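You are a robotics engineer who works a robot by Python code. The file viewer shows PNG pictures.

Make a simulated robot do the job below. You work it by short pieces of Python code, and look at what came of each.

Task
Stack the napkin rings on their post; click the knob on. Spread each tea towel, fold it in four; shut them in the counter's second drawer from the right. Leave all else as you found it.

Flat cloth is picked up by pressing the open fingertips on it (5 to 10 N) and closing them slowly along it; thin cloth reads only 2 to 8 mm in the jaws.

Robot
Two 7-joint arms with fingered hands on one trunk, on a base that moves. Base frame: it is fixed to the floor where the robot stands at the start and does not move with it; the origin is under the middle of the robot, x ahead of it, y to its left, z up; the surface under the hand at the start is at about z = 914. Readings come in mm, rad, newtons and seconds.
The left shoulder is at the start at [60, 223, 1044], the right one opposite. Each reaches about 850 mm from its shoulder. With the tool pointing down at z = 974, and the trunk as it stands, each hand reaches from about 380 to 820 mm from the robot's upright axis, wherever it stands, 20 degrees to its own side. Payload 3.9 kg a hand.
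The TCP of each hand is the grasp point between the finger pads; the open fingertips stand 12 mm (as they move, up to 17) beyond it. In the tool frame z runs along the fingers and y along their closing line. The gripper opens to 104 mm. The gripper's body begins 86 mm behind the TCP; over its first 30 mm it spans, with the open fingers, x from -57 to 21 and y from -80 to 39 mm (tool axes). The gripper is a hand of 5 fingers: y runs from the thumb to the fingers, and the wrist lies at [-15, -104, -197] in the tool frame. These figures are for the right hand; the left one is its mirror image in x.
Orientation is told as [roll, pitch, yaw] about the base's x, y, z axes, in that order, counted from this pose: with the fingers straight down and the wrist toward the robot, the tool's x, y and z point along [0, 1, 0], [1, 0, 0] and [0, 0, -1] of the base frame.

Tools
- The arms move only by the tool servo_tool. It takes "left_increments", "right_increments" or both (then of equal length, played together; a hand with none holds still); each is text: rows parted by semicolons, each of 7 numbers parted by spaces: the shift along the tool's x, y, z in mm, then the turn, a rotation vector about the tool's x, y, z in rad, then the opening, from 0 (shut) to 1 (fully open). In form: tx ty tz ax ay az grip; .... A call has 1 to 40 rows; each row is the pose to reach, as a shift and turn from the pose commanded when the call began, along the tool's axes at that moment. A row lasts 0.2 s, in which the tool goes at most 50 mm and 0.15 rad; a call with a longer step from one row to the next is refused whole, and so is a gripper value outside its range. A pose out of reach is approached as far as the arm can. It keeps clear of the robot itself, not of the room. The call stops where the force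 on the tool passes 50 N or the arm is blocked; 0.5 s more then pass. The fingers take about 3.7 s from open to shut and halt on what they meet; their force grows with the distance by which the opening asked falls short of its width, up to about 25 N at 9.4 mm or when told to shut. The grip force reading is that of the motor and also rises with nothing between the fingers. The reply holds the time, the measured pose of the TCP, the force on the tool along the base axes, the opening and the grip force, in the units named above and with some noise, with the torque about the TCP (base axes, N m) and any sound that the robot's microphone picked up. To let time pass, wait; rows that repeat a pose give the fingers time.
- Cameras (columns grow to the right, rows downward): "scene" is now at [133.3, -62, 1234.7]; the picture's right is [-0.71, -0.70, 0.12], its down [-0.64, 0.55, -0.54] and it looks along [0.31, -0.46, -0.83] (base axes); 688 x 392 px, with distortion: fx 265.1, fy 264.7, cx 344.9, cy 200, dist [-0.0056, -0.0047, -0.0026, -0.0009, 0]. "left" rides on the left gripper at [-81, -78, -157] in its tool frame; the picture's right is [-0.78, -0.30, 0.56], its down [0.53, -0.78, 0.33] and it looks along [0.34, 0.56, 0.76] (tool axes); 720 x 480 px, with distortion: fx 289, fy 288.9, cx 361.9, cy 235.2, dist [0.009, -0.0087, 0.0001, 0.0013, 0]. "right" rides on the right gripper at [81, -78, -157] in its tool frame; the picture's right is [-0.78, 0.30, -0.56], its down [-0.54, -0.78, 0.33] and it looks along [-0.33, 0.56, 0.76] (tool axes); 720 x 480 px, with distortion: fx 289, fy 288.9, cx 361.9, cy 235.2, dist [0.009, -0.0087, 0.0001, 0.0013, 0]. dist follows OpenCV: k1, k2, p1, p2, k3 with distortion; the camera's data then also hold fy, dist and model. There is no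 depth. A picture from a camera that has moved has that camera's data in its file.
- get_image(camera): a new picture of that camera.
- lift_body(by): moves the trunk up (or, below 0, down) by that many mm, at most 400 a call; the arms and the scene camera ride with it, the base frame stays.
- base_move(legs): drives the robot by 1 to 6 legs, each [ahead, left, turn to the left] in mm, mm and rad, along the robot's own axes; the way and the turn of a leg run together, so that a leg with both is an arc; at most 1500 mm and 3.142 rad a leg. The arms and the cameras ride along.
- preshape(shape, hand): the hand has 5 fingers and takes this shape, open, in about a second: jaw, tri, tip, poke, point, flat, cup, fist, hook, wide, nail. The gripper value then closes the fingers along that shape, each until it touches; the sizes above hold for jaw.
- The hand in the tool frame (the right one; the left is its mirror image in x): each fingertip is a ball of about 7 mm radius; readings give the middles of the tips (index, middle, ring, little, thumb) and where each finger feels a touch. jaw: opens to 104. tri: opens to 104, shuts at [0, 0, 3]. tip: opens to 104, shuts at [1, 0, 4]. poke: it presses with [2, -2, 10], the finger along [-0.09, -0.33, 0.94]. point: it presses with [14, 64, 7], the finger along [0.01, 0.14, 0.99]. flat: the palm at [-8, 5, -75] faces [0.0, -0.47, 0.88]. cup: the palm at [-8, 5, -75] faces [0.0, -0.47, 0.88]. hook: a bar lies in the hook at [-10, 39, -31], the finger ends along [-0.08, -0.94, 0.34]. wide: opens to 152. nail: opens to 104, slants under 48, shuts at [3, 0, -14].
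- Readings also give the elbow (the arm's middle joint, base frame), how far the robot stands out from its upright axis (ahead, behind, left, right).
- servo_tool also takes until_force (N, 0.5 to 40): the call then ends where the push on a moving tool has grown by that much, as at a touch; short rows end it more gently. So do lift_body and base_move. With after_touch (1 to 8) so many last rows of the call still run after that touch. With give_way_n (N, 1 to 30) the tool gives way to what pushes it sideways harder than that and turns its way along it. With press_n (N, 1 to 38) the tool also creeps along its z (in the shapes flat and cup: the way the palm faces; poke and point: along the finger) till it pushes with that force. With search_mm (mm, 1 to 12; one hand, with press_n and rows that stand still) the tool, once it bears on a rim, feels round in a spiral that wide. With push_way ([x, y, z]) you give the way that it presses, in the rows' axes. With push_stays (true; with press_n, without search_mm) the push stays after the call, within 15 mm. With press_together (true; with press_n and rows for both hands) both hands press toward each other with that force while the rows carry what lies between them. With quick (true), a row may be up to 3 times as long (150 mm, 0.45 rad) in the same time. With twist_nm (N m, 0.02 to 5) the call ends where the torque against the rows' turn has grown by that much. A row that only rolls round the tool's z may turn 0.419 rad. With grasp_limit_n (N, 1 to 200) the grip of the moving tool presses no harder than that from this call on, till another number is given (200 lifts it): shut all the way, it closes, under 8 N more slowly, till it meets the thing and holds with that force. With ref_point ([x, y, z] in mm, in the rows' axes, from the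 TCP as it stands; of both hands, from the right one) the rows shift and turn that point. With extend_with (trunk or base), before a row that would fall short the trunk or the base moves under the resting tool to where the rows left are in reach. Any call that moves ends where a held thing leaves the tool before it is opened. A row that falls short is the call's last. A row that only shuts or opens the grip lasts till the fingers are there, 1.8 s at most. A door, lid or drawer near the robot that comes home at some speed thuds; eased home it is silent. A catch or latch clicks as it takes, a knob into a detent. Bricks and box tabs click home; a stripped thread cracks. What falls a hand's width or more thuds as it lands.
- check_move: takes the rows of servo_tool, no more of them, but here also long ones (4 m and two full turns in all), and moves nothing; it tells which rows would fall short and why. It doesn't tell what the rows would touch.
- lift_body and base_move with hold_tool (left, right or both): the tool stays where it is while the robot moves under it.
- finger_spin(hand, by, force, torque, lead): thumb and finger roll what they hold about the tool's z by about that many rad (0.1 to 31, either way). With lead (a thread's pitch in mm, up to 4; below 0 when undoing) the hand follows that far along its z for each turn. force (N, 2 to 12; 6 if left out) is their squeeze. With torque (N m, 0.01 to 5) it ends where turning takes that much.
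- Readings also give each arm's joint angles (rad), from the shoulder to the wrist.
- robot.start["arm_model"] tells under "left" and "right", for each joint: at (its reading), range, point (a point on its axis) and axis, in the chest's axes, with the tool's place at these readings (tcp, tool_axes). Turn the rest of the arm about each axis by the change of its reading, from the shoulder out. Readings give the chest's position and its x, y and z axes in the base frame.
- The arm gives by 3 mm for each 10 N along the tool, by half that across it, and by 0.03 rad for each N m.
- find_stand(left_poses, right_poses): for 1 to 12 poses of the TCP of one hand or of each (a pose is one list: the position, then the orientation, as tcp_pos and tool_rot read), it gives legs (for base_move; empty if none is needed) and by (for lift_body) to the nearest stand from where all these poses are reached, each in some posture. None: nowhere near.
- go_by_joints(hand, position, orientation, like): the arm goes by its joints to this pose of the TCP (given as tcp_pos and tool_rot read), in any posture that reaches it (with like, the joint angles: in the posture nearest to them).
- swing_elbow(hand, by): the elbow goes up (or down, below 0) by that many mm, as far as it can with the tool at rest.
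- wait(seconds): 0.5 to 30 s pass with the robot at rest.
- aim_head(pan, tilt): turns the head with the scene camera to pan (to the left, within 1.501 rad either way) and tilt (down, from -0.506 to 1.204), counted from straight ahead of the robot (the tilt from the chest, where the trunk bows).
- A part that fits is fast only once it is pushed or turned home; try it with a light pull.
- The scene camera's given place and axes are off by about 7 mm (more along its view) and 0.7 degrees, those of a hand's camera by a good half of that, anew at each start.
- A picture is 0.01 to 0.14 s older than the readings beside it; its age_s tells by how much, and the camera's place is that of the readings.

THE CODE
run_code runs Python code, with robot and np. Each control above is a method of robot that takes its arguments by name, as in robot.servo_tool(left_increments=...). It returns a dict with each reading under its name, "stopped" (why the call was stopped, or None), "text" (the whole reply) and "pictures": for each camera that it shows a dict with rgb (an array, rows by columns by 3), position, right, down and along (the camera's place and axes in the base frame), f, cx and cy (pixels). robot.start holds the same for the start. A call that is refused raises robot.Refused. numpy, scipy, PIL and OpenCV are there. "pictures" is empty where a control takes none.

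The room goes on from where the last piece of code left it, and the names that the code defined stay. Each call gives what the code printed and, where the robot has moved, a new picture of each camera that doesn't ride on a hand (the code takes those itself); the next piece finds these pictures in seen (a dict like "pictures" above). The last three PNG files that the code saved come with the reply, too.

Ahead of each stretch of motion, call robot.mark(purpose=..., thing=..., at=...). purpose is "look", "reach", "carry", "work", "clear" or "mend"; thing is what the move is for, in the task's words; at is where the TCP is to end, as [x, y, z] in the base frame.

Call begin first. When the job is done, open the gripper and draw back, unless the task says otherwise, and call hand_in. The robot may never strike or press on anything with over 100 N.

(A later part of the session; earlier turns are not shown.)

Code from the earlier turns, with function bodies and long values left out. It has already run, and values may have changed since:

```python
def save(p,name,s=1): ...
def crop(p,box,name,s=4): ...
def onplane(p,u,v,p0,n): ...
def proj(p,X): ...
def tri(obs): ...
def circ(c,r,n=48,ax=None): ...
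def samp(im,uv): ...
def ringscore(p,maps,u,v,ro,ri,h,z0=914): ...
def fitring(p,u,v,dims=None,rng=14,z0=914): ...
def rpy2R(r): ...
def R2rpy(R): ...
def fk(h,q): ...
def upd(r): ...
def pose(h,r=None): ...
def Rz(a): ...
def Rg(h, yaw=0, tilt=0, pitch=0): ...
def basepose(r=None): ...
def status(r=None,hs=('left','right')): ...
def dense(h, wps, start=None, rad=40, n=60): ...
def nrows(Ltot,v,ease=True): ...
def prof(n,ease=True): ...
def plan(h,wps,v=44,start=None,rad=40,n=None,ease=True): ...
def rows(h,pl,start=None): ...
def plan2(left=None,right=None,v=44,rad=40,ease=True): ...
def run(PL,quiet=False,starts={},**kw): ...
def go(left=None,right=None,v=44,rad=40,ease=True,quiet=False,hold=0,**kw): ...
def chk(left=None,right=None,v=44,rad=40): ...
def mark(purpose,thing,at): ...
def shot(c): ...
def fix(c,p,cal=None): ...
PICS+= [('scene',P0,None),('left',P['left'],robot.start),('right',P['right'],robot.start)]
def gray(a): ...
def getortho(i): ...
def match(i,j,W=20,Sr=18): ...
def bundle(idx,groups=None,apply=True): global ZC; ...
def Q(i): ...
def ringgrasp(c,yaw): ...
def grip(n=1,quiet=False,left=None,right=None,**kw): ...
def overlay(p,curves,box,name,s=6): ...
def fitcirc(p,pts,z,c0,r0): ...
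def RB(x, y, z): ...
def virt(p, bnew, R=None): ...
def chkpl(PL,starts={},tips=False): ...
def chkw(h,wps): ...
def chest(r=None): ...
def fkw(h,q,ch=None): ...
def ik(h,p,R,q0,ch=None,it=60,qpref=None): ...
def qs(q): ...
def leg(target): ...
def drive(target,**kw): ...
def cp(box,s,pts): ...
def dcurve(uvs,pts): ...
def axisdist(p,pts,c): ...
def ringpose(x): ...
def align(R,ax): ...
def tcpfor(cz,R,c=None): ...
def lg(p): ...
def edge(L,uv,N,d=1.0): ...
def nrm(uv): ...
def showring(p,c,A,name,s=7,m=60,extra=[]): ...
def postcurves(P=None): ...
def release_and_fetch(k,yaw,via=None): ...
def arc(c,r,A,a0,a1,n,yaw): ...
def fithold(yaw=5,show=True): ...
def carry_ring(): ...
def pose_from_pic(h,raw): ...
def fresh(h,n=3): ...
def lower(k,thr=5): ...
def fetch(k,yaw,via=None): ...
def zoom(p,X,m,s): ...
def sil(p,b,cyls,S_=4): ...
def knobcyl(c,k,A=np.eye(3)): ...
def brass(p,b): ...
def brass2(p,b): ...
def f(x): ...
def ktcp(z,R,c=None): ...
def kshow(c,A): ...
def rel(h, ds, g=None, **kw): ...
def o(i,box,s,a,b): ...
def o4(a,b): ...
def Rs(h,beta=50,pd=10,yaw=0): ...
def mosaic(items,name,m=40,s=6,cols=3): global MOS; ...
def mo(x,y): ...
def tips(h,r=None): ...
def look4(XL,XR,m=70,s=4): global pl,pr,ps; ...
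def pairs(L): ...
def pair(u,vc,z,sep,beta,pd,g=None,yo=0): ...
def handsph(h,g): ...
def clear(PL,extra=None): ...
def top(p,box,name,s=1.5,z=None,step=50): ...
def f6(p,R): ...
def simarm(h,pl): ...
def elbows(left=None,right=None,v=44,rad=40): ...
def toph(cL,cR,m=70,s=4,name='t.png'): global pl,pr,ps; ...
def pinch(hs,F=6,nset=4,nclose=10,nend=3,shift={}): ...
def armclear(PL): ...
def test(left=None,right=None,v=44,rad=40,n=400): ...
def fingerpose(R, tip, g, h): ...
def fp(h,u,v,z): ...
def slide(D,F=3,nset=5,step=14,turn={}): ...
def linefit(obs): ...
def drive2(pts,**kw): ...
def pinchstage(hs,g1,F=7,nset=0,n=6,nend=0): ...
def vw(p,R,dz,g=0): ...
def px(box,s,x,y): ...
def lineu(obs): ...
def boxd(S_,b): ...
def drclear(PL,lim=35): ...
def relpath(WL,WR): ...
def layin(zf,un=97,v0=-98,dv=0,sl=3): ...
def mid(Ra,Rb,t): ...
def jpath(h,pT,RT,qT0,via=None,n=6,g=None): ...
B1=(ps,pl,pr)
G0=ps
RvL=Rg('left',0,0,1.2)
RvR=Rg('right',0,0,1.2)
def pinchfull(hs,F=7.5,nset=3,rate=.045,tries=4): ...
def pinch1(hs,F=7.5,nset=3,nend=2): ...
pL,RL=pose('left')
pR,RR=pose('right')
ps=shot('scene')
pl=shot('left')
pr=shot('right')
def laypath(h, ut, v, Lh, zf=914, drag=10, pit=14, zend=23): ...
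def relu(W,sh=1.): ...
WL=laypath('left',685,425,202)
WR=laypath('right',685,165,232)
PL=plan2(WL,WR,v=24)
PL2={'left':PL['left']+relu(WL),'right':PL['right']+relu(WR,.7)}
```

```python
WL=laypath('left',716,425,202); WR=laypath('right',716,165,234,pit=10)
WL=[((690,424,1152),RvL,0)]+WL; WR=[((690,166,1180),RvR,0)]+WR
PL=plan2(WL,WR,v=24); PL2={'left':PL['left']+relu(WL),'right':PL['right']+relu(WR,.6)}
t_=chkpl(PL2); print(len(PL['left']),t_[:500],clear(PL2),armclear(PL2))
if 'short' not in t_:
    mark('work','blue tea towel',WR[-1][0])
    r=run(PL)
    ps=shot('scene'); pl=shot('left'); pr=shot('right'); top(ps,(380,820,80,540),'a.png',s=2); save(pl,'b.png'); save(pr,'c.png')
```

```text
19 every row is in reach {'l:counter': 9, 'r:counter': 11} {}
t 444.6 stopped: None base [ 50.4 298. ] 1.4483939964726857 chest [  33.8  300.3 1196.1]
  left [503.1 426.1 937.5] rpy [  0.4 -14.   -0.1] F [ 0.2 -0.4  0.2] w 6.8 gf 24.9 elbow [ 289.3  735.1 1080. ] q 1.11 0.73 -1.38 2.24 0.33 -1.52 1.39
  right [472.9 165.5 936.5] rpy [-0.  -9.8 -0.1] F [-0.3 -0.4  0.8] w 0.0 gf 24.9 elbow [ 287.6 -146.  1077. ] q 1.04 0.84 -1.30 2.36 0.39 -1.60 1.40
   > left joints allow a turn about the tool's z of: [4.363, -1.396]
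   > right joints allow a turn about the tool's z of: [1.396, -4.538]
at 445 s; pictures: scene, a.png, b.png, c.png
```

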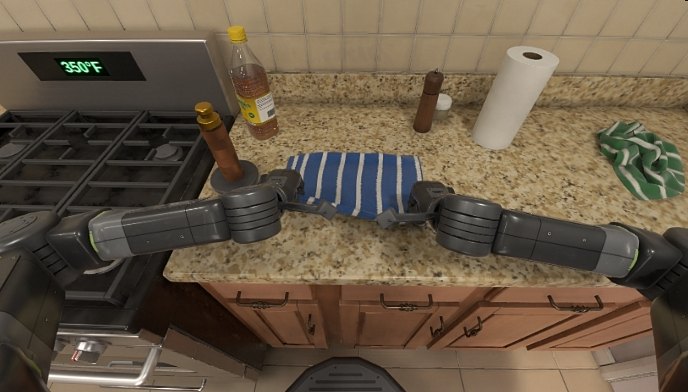

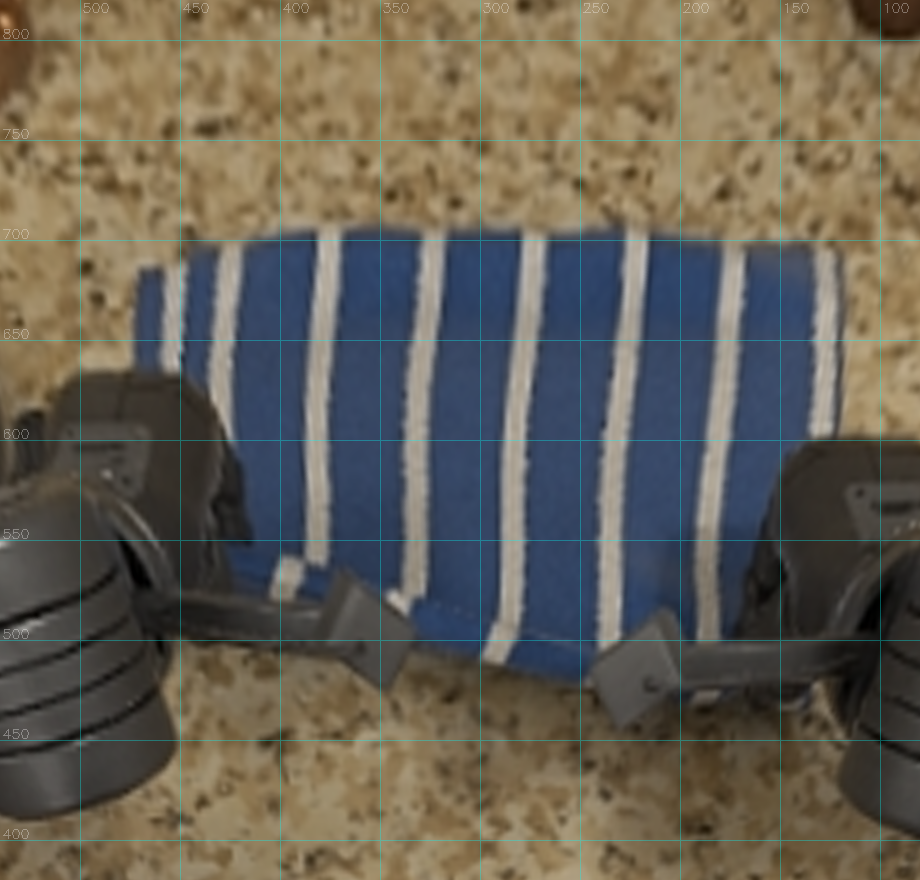

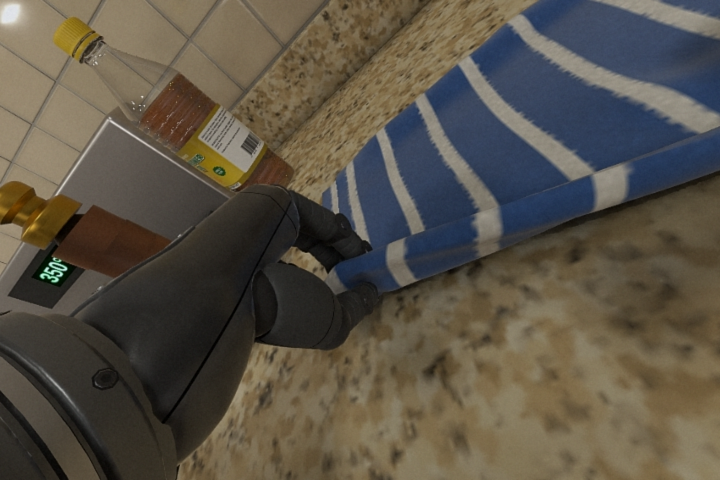

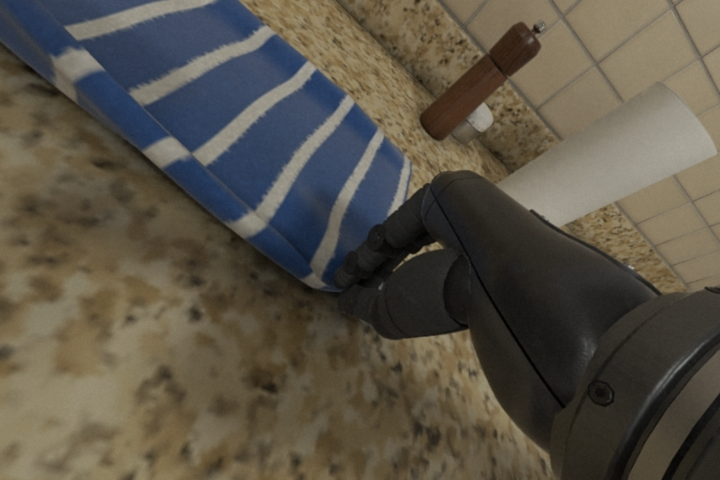

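```python
for h in('left','right'): fresh(h,2)
PLr={'left':relu(WL),'right':relu(WR,.6)}
mark('clear','blue tea towel',PLr['right'][-1][0])
r=run(PLr)
ps=shot('scene'); pl=shot('left'); pr=shot('right'); top(ps,(380,820,80,540),'a.png',s=2); save(pl,'b.png'); save(pr,'c.png')
```

```text
t 447.3 stopped: None base [ 50.4 298. ] 1.4483939964726857 chest [  33.7  300.4 1195.9]
  left [459.3 425.4 974.6] rpy [ -0.1 -13.9  -0. ] F [-0.1 -0.1 -0.3] w 58.2 gf 0.0 elbow [ 291.4  738.8 1091. ] q 1.15 0.74 -1.34 2.41 0.40 -1.69 1.43
  right [444.  164.2 974.9] rpy [ -0.  -10.3  -0.1] F [-0.3 -0.6  0.3] w 58.6 gf 0.1 elbow [ 292.  -146.8 1088. ] q 1.09 0.84 -1.24 2.49 0.48 -1.74 1.42
   > left joints allow a turn about the tool's z of: [4.538, -0.349]
   > right joints allow a turn about the tool's z of: [1.222, -4.538]
at 447 s; pictures: scene, a.png, b.png, c.png
```

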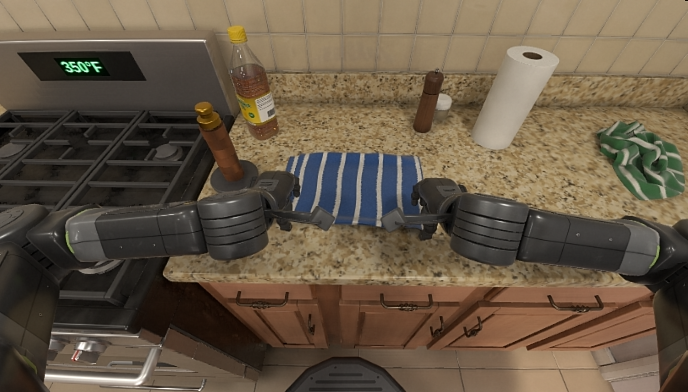

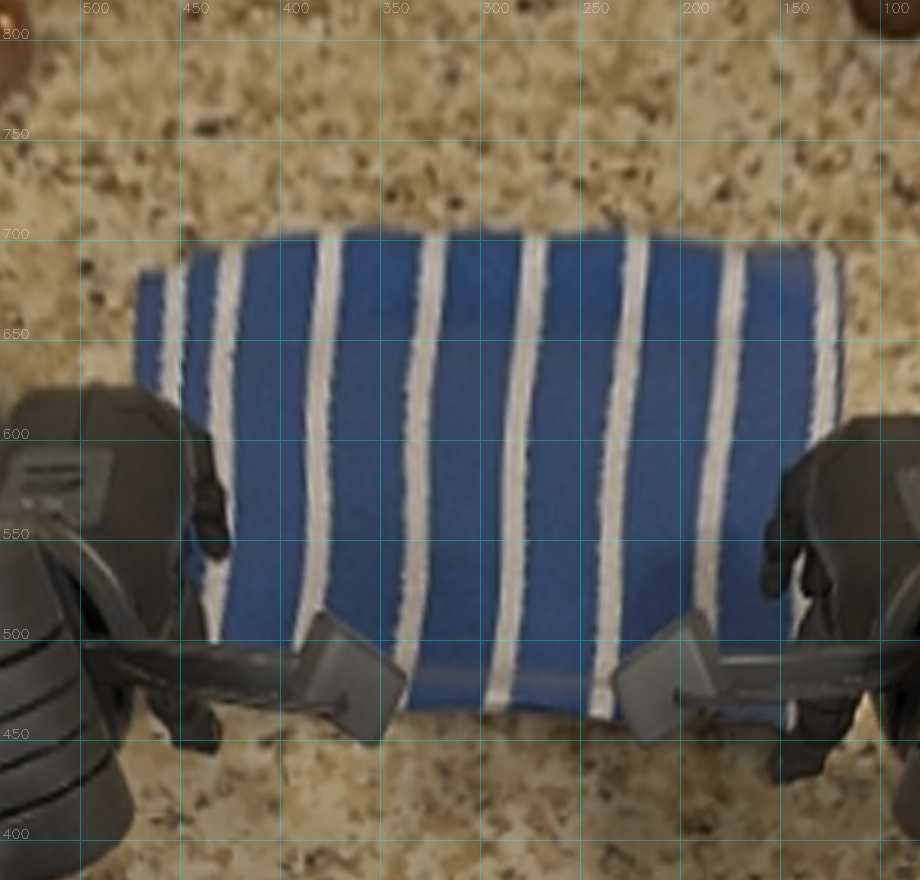

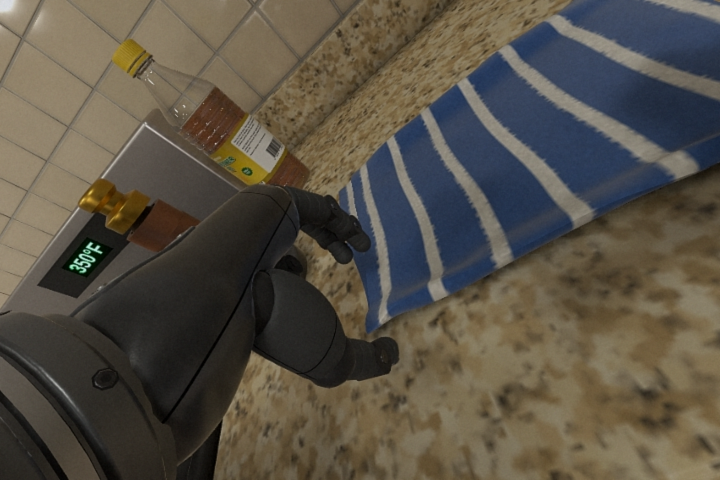

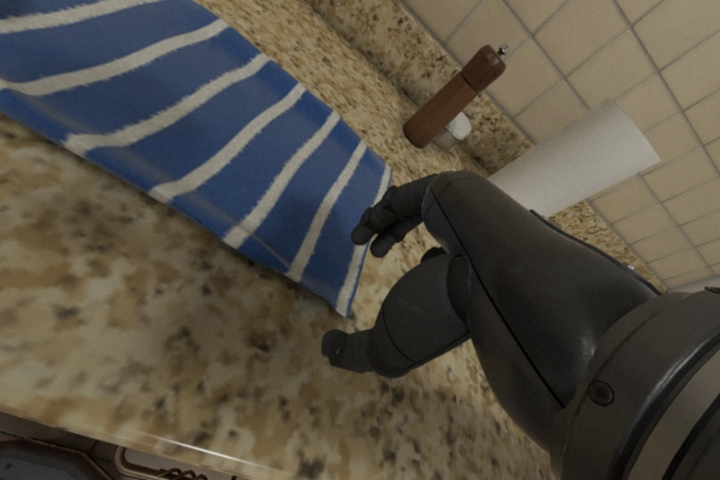

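```python
BH=ps
crop(G0,(375,205,485,315),'a.png',9)
ps2=shot('scene'); crop(ps2,(585,105,688,210),'b.png',9)
top(G0,(520,940,-680,-320),'c.png',s=2.5,z=925,step=50)
```

```text
at 447 s; pictures: a.png, b.png, c.png
```

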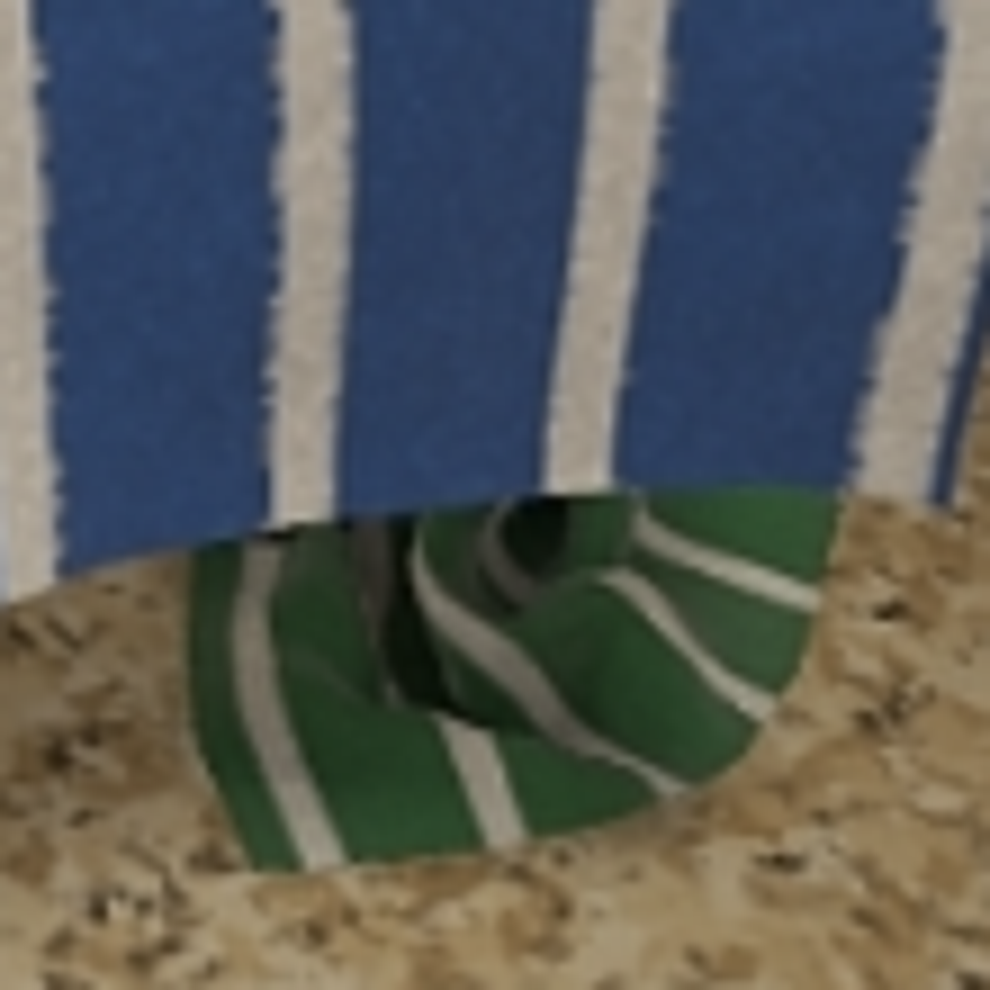

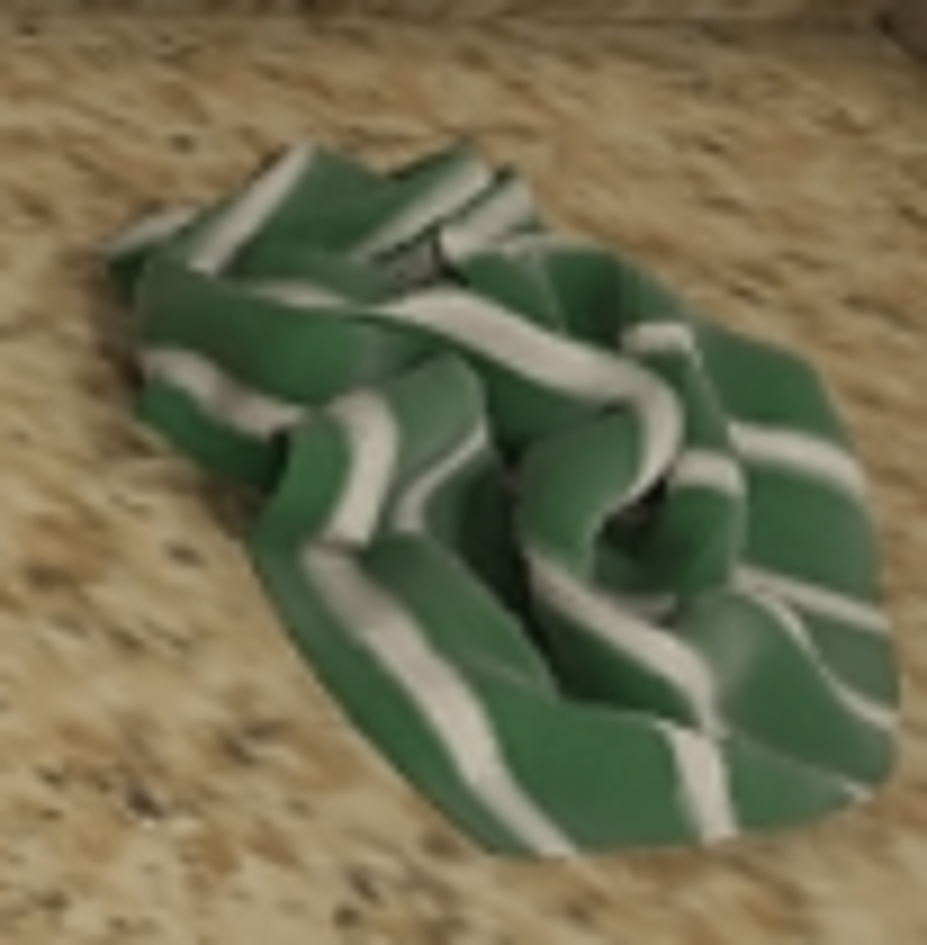

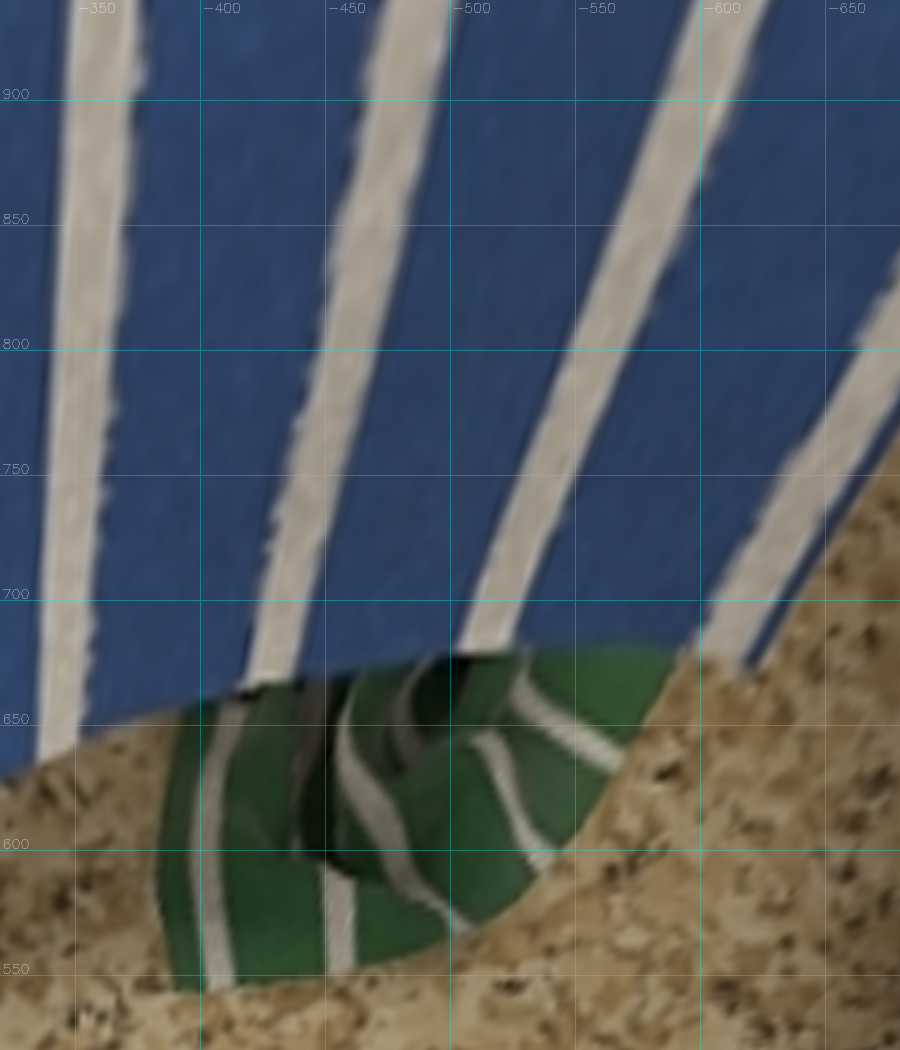

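```python
G0=B1[0]
crop(G0,(375,205,485,315),'a.png',9)
top(G0,(520,940,-680,-320),'c.png',s=2.5,z=918,step=50)
# best views of the green towel among all pictures
sc=[]
for i,(c_,p_,r_) in enumerate(PICS):
    try:
        q_=Q(i); X=np.array([700,-490,930.]); d=X-q_['position']
        if d@q_['along']<.5*np.linalg.norm(d): continue
        uv=proj(q_,X)[0]; H_,W_=q_['rgb'].shape[:2]
        if not(30<uv[0]<W_-30 and 30<uv[1]<H_-30): continue
        x,y=uv.astype(int); pa=q_['rgb'][y-25:y+25,x-25:x+25].astype(int); gr=((pa[...,1]>pa[...,0]+12)&(pa[...,1]>pa[...,2]+5)).mean()
        if gr>.25: sc.append((round(np.linalg.norm(d)),i,c_,round(gr,2),q_['position'].round(0).tolist()))
    except Exception as e: pass
for x in sorted(sc)[:25]: print(x)
```

```text
(621, 129, 'left', np.float64(0.46), [151.0, -200.0, 916.0])
(718, 15, 'right', np.float64(0.58), [418.0, 49.0, 1312.0])
(736, 20, 'right', np.float64(0.54), [390.0, 154.0, 1104.0])
(779, 139, 'scene', np.float64(0.45), [148.0, -259.0, 1429.0])
(779, 142, 'scene', np.float64(0.46), [148.0, -259.0, 1429.0])
(779, 145, 'scene', np.float64(0.51), [148.0, -259.0, 1429.0])
(780, 136, 'scene', np.float64(0.54), [147.0, -259.0, 1429.0])
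(800, 10, 'scene', np.float64(0.49), [170.0, 6.0, 1265.0])
(911, 12, 'scene', np.float64(0.31), [96.0, -13.0, 1417.0])
(940, 123, 'left', np.float64(0.32), [557.0, 389.0, 1232.0])
(943, 52, 'scene', np.float64(0.34), [155.0, 94.0, 1430.0])
(943, 55, 'scene', np.float64(0.34), [155.0, 95.0, 1430.0])
(944, 46, 'scene', np.float64(0.35), [153.0, 94.0, 1430.0])
(945, 58, 'scene', np.float64(0.47), [152.0, 95.0, 1431.0])
(1029, 116, 'scene', np.float64(0.51), [146.0, 238.0, 1400.0])
(1029, 117, 'scene', np.float64(0.51), [145.0, 238.0, 1400.0])
(1029, 118, 'scene', np.float64(0.51), [145.0, 238.0, 1400.0])
(1029, 121, 'scene', np.float64(0.51), [145.0, 238.0, 1400.0])
(1044, 128, 'scene', np.float64(0.45), [-177.0, -173.0, 1400.0])
(1045, 131, 'scene', np.float64(0.45), [-177.0, -173.0, 1401.0])
(1045, 135, 'scene', np.float64(0.37), [-161.0, -172.0, 1429.0])
(1046, 134, 'scene', np.float64(0.45), [-178.0, -170.0, 1400.0])
(1066, 61, 'scene', np.float64(0.37), [147.0, 293.0, 1396.0])
(1066, 65, 'scene', np.float64(0.49), [146.0, 293.0, 1396.0])
(1066, 68, 'scene', np.float64(0.37), [147.0, 293.0, 1396.0])
at 447 s; pictures: a.png, c.png
```

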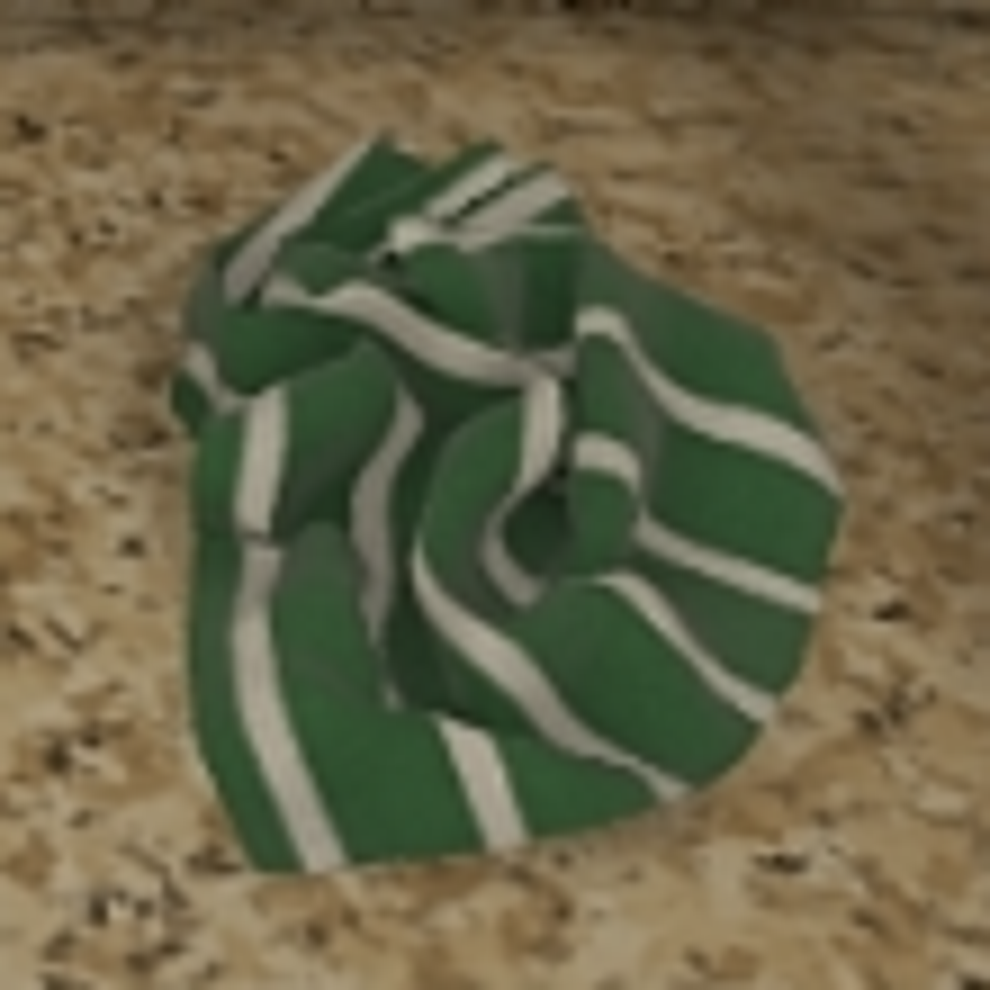

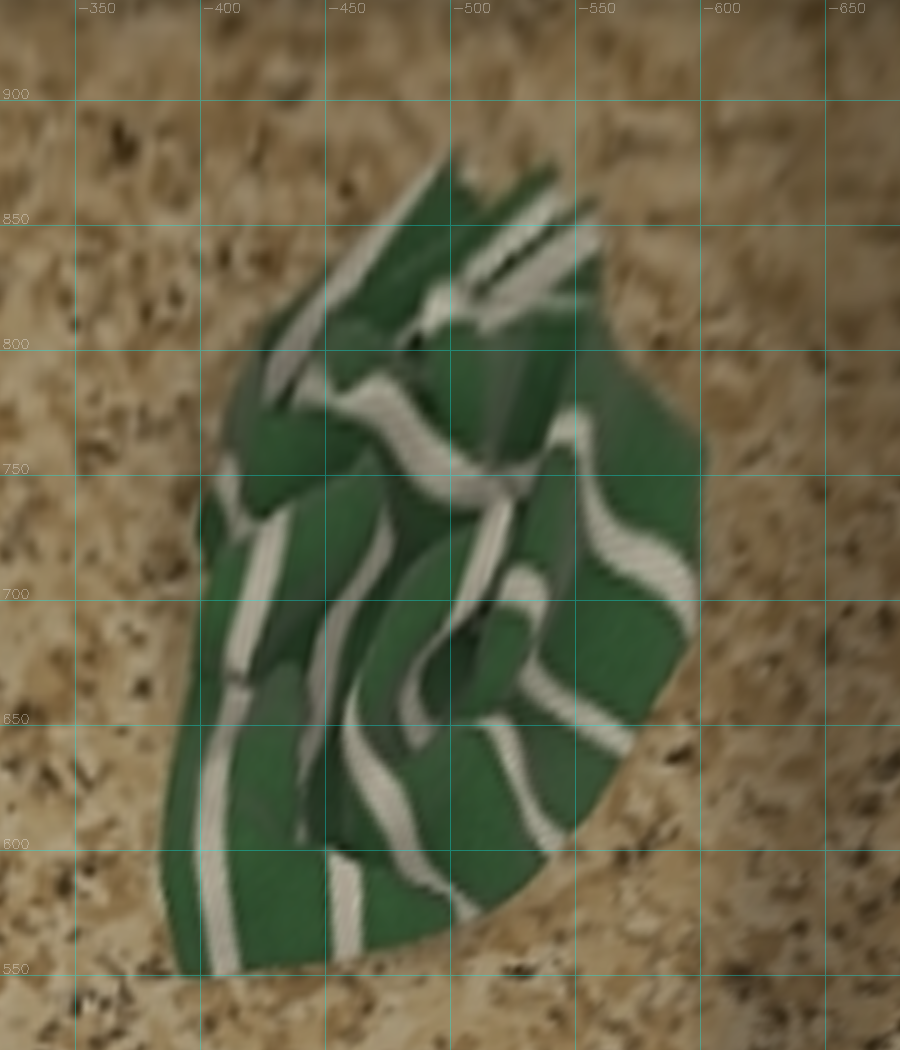

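```python
mark('reach','green tea towel',(455,-384,975))
r=drive((62,-250,0))
for h in('left','right'): fresh(h,2)
ps=shot('scene'); G1=ps; pr=shot('right'); save(pr,'b.png')
top(ps,(520,940,-680,-320),'c.png',s=2.5,z=918,step=50)
WL=[((520,-250,1030),Rg('left',-5,0,8),.7),((598,-412,1010),Rg('left',0,0,1),.78)]
WR=[((560,-500,1060),Rg('right',20,0,8),.7),((725,-590,1040),Rg('right',55,0,1),.78)]
test(WL,WR); elbows(WL,WR)
```

```text
t 450.8 stopped: None base [  74.  -242.1] 1.047323539881109 chest [  50.4 -244.2 1195.9]
  left [ 477.7 -125.7  974.7] rpy [ -0.1 -13.9  -0.9] F [-0.1 -0.   0.1] w 58.2 gf 0.0 elbow [ 315.   189.7 1091. ] q 1.15 0.74 -1.34 2.41 0.40 -1.69 1.43
  right [ 458.8 -387.1  975. ] rpy [ -0.1 -10.3  -1. ] F [ 0.  -0.5  0.6] w 58.6 gf 0.1 elbow [ 302.3 -696.7 1088. ] q 1.09 0.84 -1.24 2.49 0.48 -1.74 1.42
11 rows: every row is in reach {} {'rarm:rwall': -17}
  left lowest elbow [ 330.7  174.4 1090.4] end [ 395.8 -115.2 1146. ] 1.42 -0.25 -1.29 1.13 0.63 -1.59 1.24 min v -115.0
  right lowest elbow [ 285.6 -713.1 1104.6] end [ 383.4 -615.6 1196.4] 1.56 0.55 -1.05 0.40 1.70 -1.44 -1.13 min v -759.0
at 451 s; pictures: scene, b.png, c.png
```

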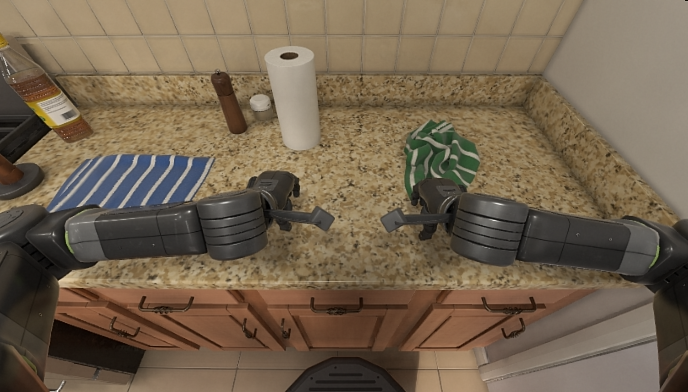

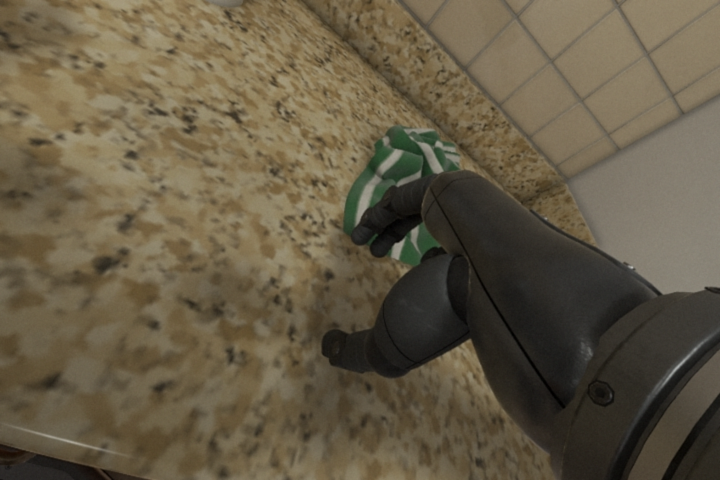

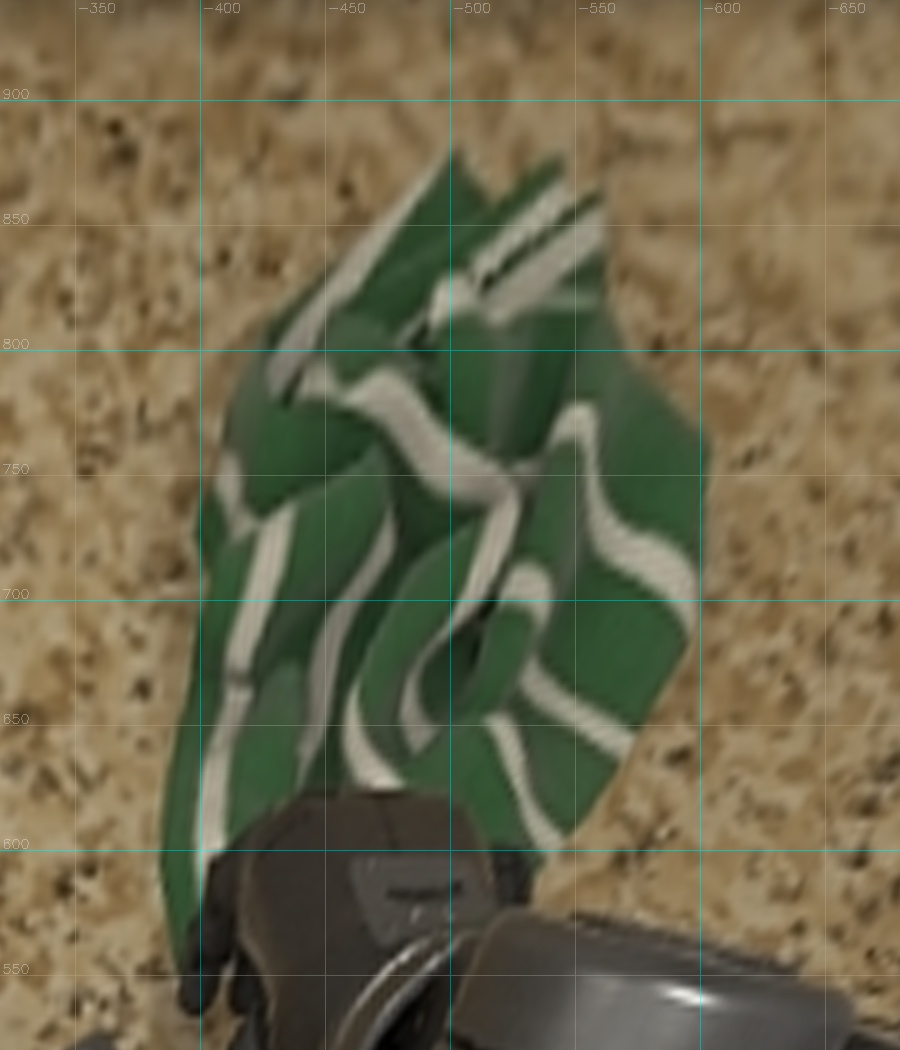

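```python
WL=[((535,-250,1020),Rg('left',-3,0,8),.7),((596,-412,995),Rg('left',0,0,1),.76)]
WR=[((610,-430,1050),Rg('right',15,0,6),.7),((722,-585,1015),Rg('right',50,0,1),.76)]
ok=test(WL,WR); elbows(WL,WR)
if ok:
    mark('reach','green tea towel',WR[-1][0])
    r=go(WL,WR,v=40)
    ps=shot('scene'); pl=shot('left'); pr=shot('right'); G2=(ps,pl,pr); save(ps,'a.png',2); save(pl,'b.png',2); save(pr,'c.png',2)
```

```text
11 rows: every row is in reach {'hands': 26} {'rarm:rwall': 30}
  left lowest elbow [ 330.5  174.3 1089.8] end [ 394.6 -113.9 1136.5] 1.39 -0.25 -1.30 1.14 0.61 -1.58 1.25 min v -114.0
  right lowest elbow [ 296.3 -702.8 1100.6] end [ 366.1 -642.8 1167.4] 1.45 0.64 -1.03 0.64 1.66 -1.34 -0.94 min v -712.0
t 454.2 stopped: None base [  74.  -242.4] 1.047323539881109 chest [  52.2 -248.5 1196. ]
  left [ 596.5 -413.3  994.6] rpy [ 0.1 -1.   0.1] F [0.  0.  0.3] w 78.2 gf 0.1 elbow [ 402.8 -105.5 1168. ] q 1.50 -0.21 -1.45 1.17 0.78 -1.51 1.35
  right [ 722.2 -586.8 1014.7] rpy [-0.  -1.2 49.7] F [-0.2 -0.1  0.5] w 79.2 gf 0.1 elbow [ 363.6 -650.3 1161. ] q 1.43 0.65 -0.97 0.70 1.61 -1.35 -0.90
   > left joints allow a turn about the tool's z of: [1.92, -0.349]
   > right joints allow a turn about the tool's z of: [2.618, -0.175]
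at 454 s; pictures: scene, a.png, b.png, c.png
```

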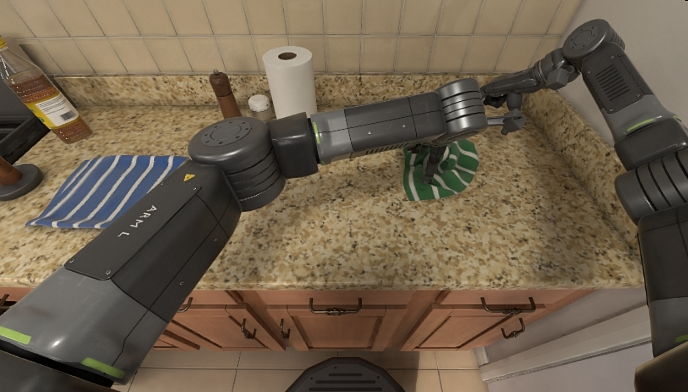

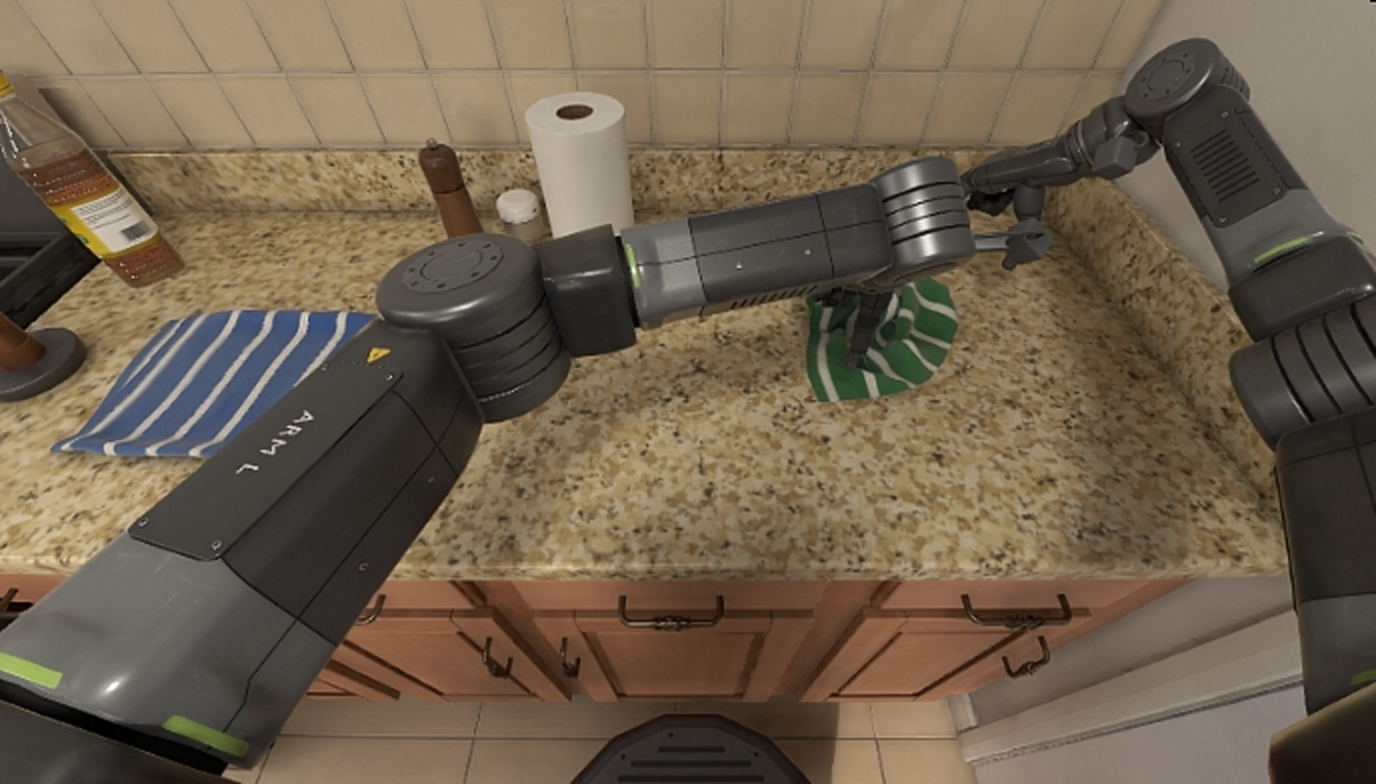

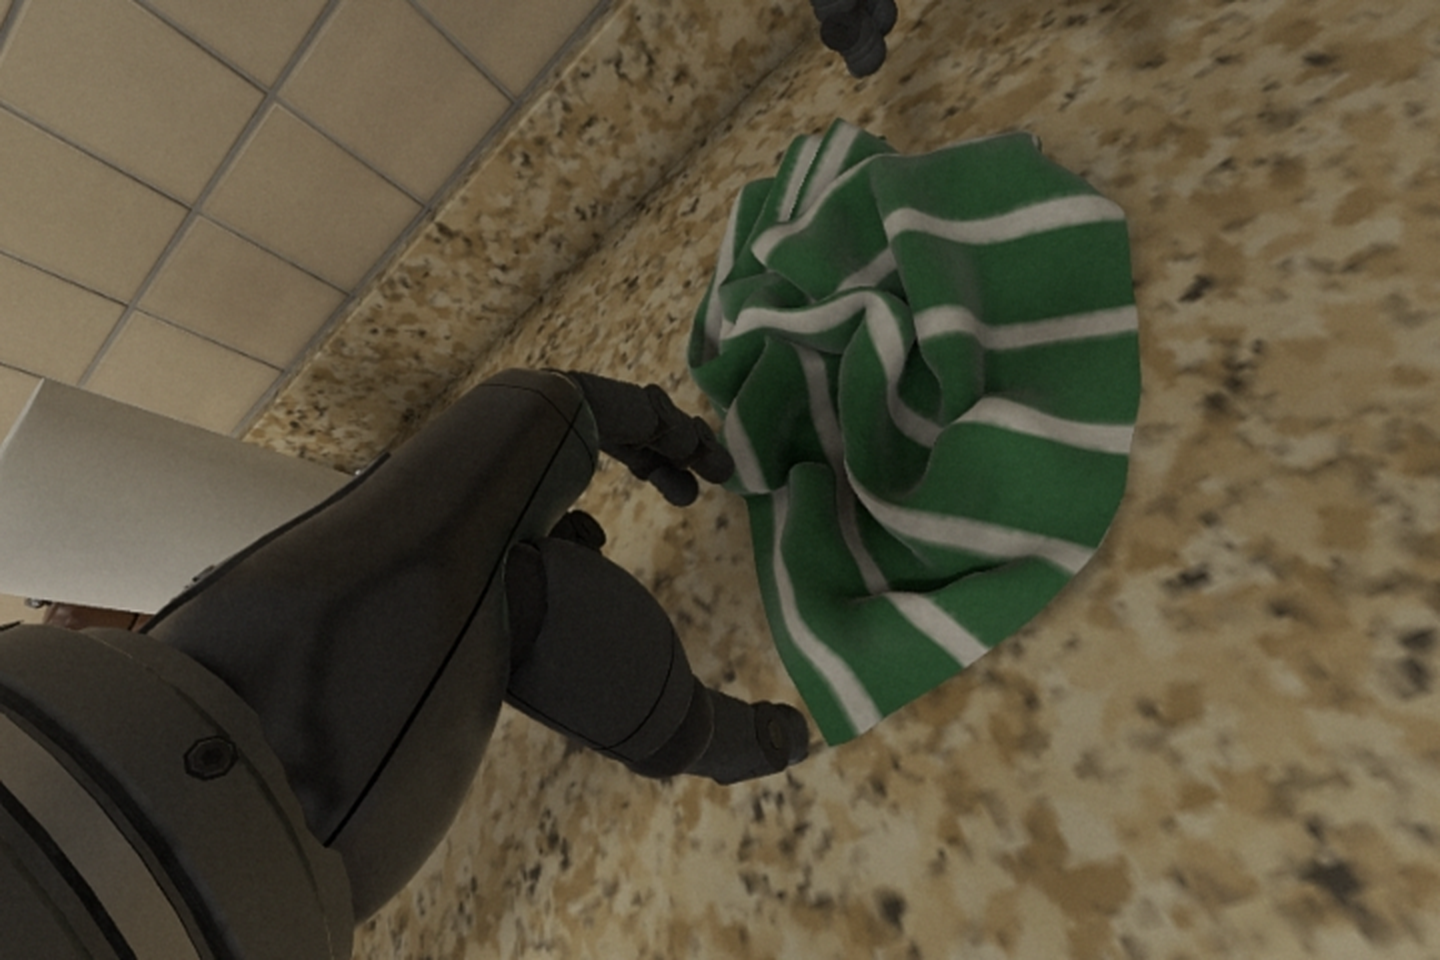

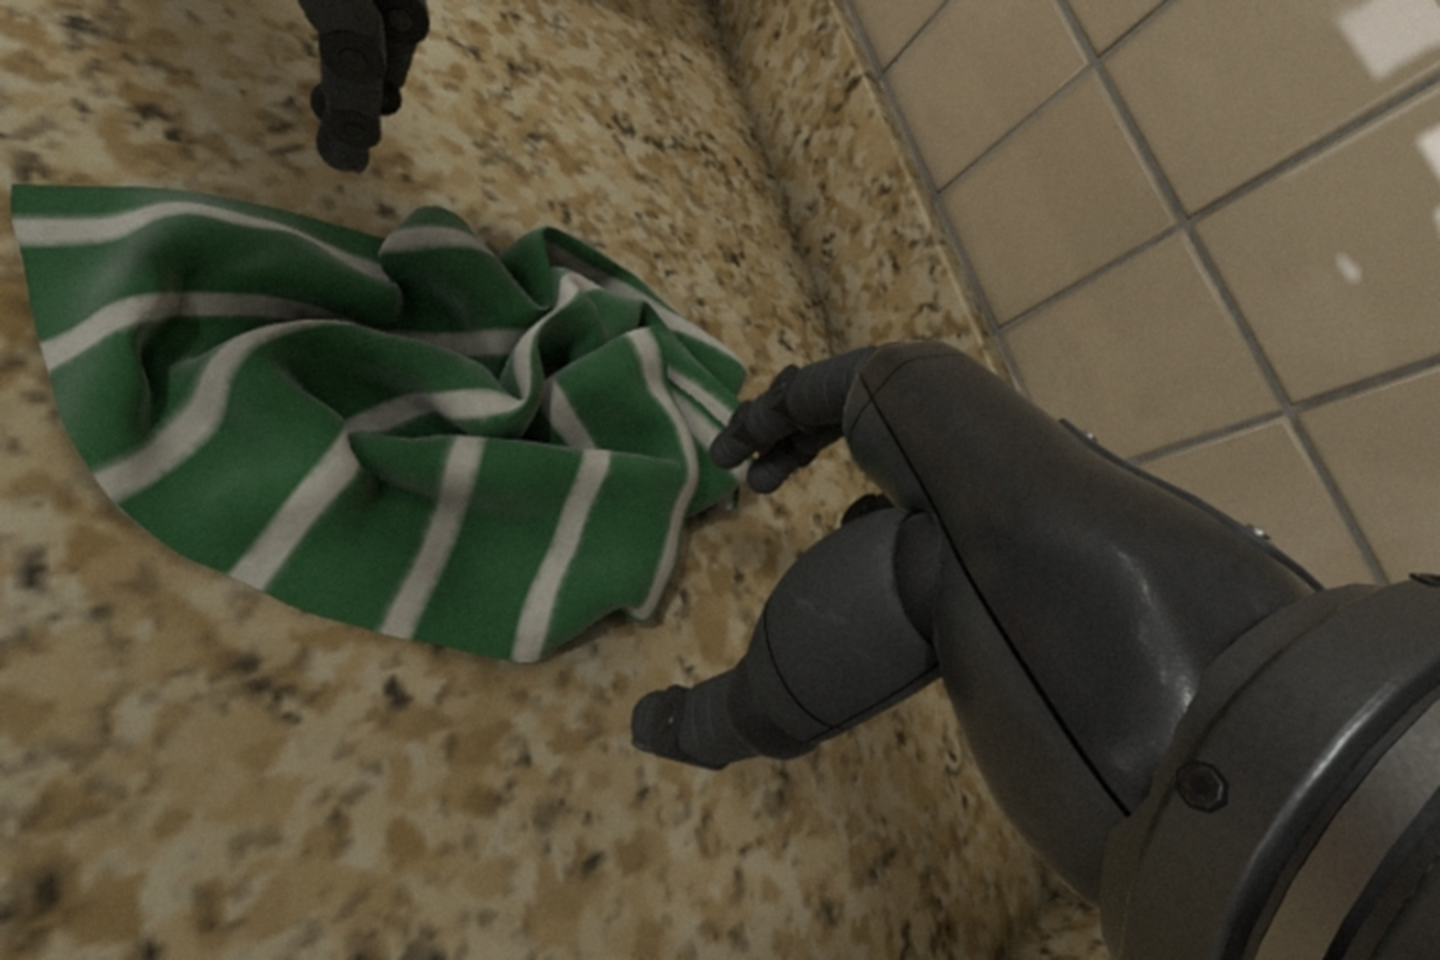

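```python
h2=lambda x,y:(x/2-.25,y/2-.25)
pts={'A':((830,745),(12,184)),'s1':((866,725),(17,232)),'s2':((975,657),(46,355)),'s3':((1085,562),(108,488)),'s4':((1131,440),(248,582)),'s5':((1137,318),(397,635)),'s6':((1124,212),(526,659)),'s7':((1036,140),(640,614)),
'c6':((888,222),(597,452)),'c5':((918,325),(470,437)),'c7':((872,160),(692,465)),'c1':((800,635),(175,207)),'p1':((780,492),(385,275)),'c2':((895,598),(150,303)),'e7':((757,245),(640,333))}
for k,(a_,b_) in pts.items():
    X,e=tri([(pl,*h2(*a_)),(pr,*h2(*b_))]); print(k,X.round(0),e)
crop(pl,(400,40,600,200),'a.png',6); crop(pr,(220,180,400,350),'b.png',6)
top(pr,(520,860,-660,-340),'c.png',s=3,z=922,step=20)
```

```text
A [ 552. -394.  918.] [0.7, 0.7]
s1 [ 553. -411.  916.] [0.2, 0.2]
s2 [ 559. -460.  917.] [0.7, 0.7]
s3 [ 572. -508.  919.] [0.9, 0.9]
s4 [ 604. -544.  914.] [0.9, 0.9]
s5 [ 645. -574.  914.] [1.0, 1.0]
s6 [ 687. -596.  919.] [1.6, 1.6]
s7 [ 734. -592.  933.] [1.0, 1.0]
c6 [ 721. -524.  959.] [0.1, 0.1]
c5 [ 676. -509.  947.] [0.5, 0.5]
c7 [ 766. -535.  957.] [1.9, 1.9]
c1 [ 595. -401.  924.] [1.4, 1.4]
p1 [ 663. -416.  917.] [0.3, 0.3]
c2 [ 587. -447.  931.] [0.4, 0.4]
e7 [ 750. -473.  971.] [0.2, 0.2]
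at 454 s; pictures: a.png, b.png, c.png
```

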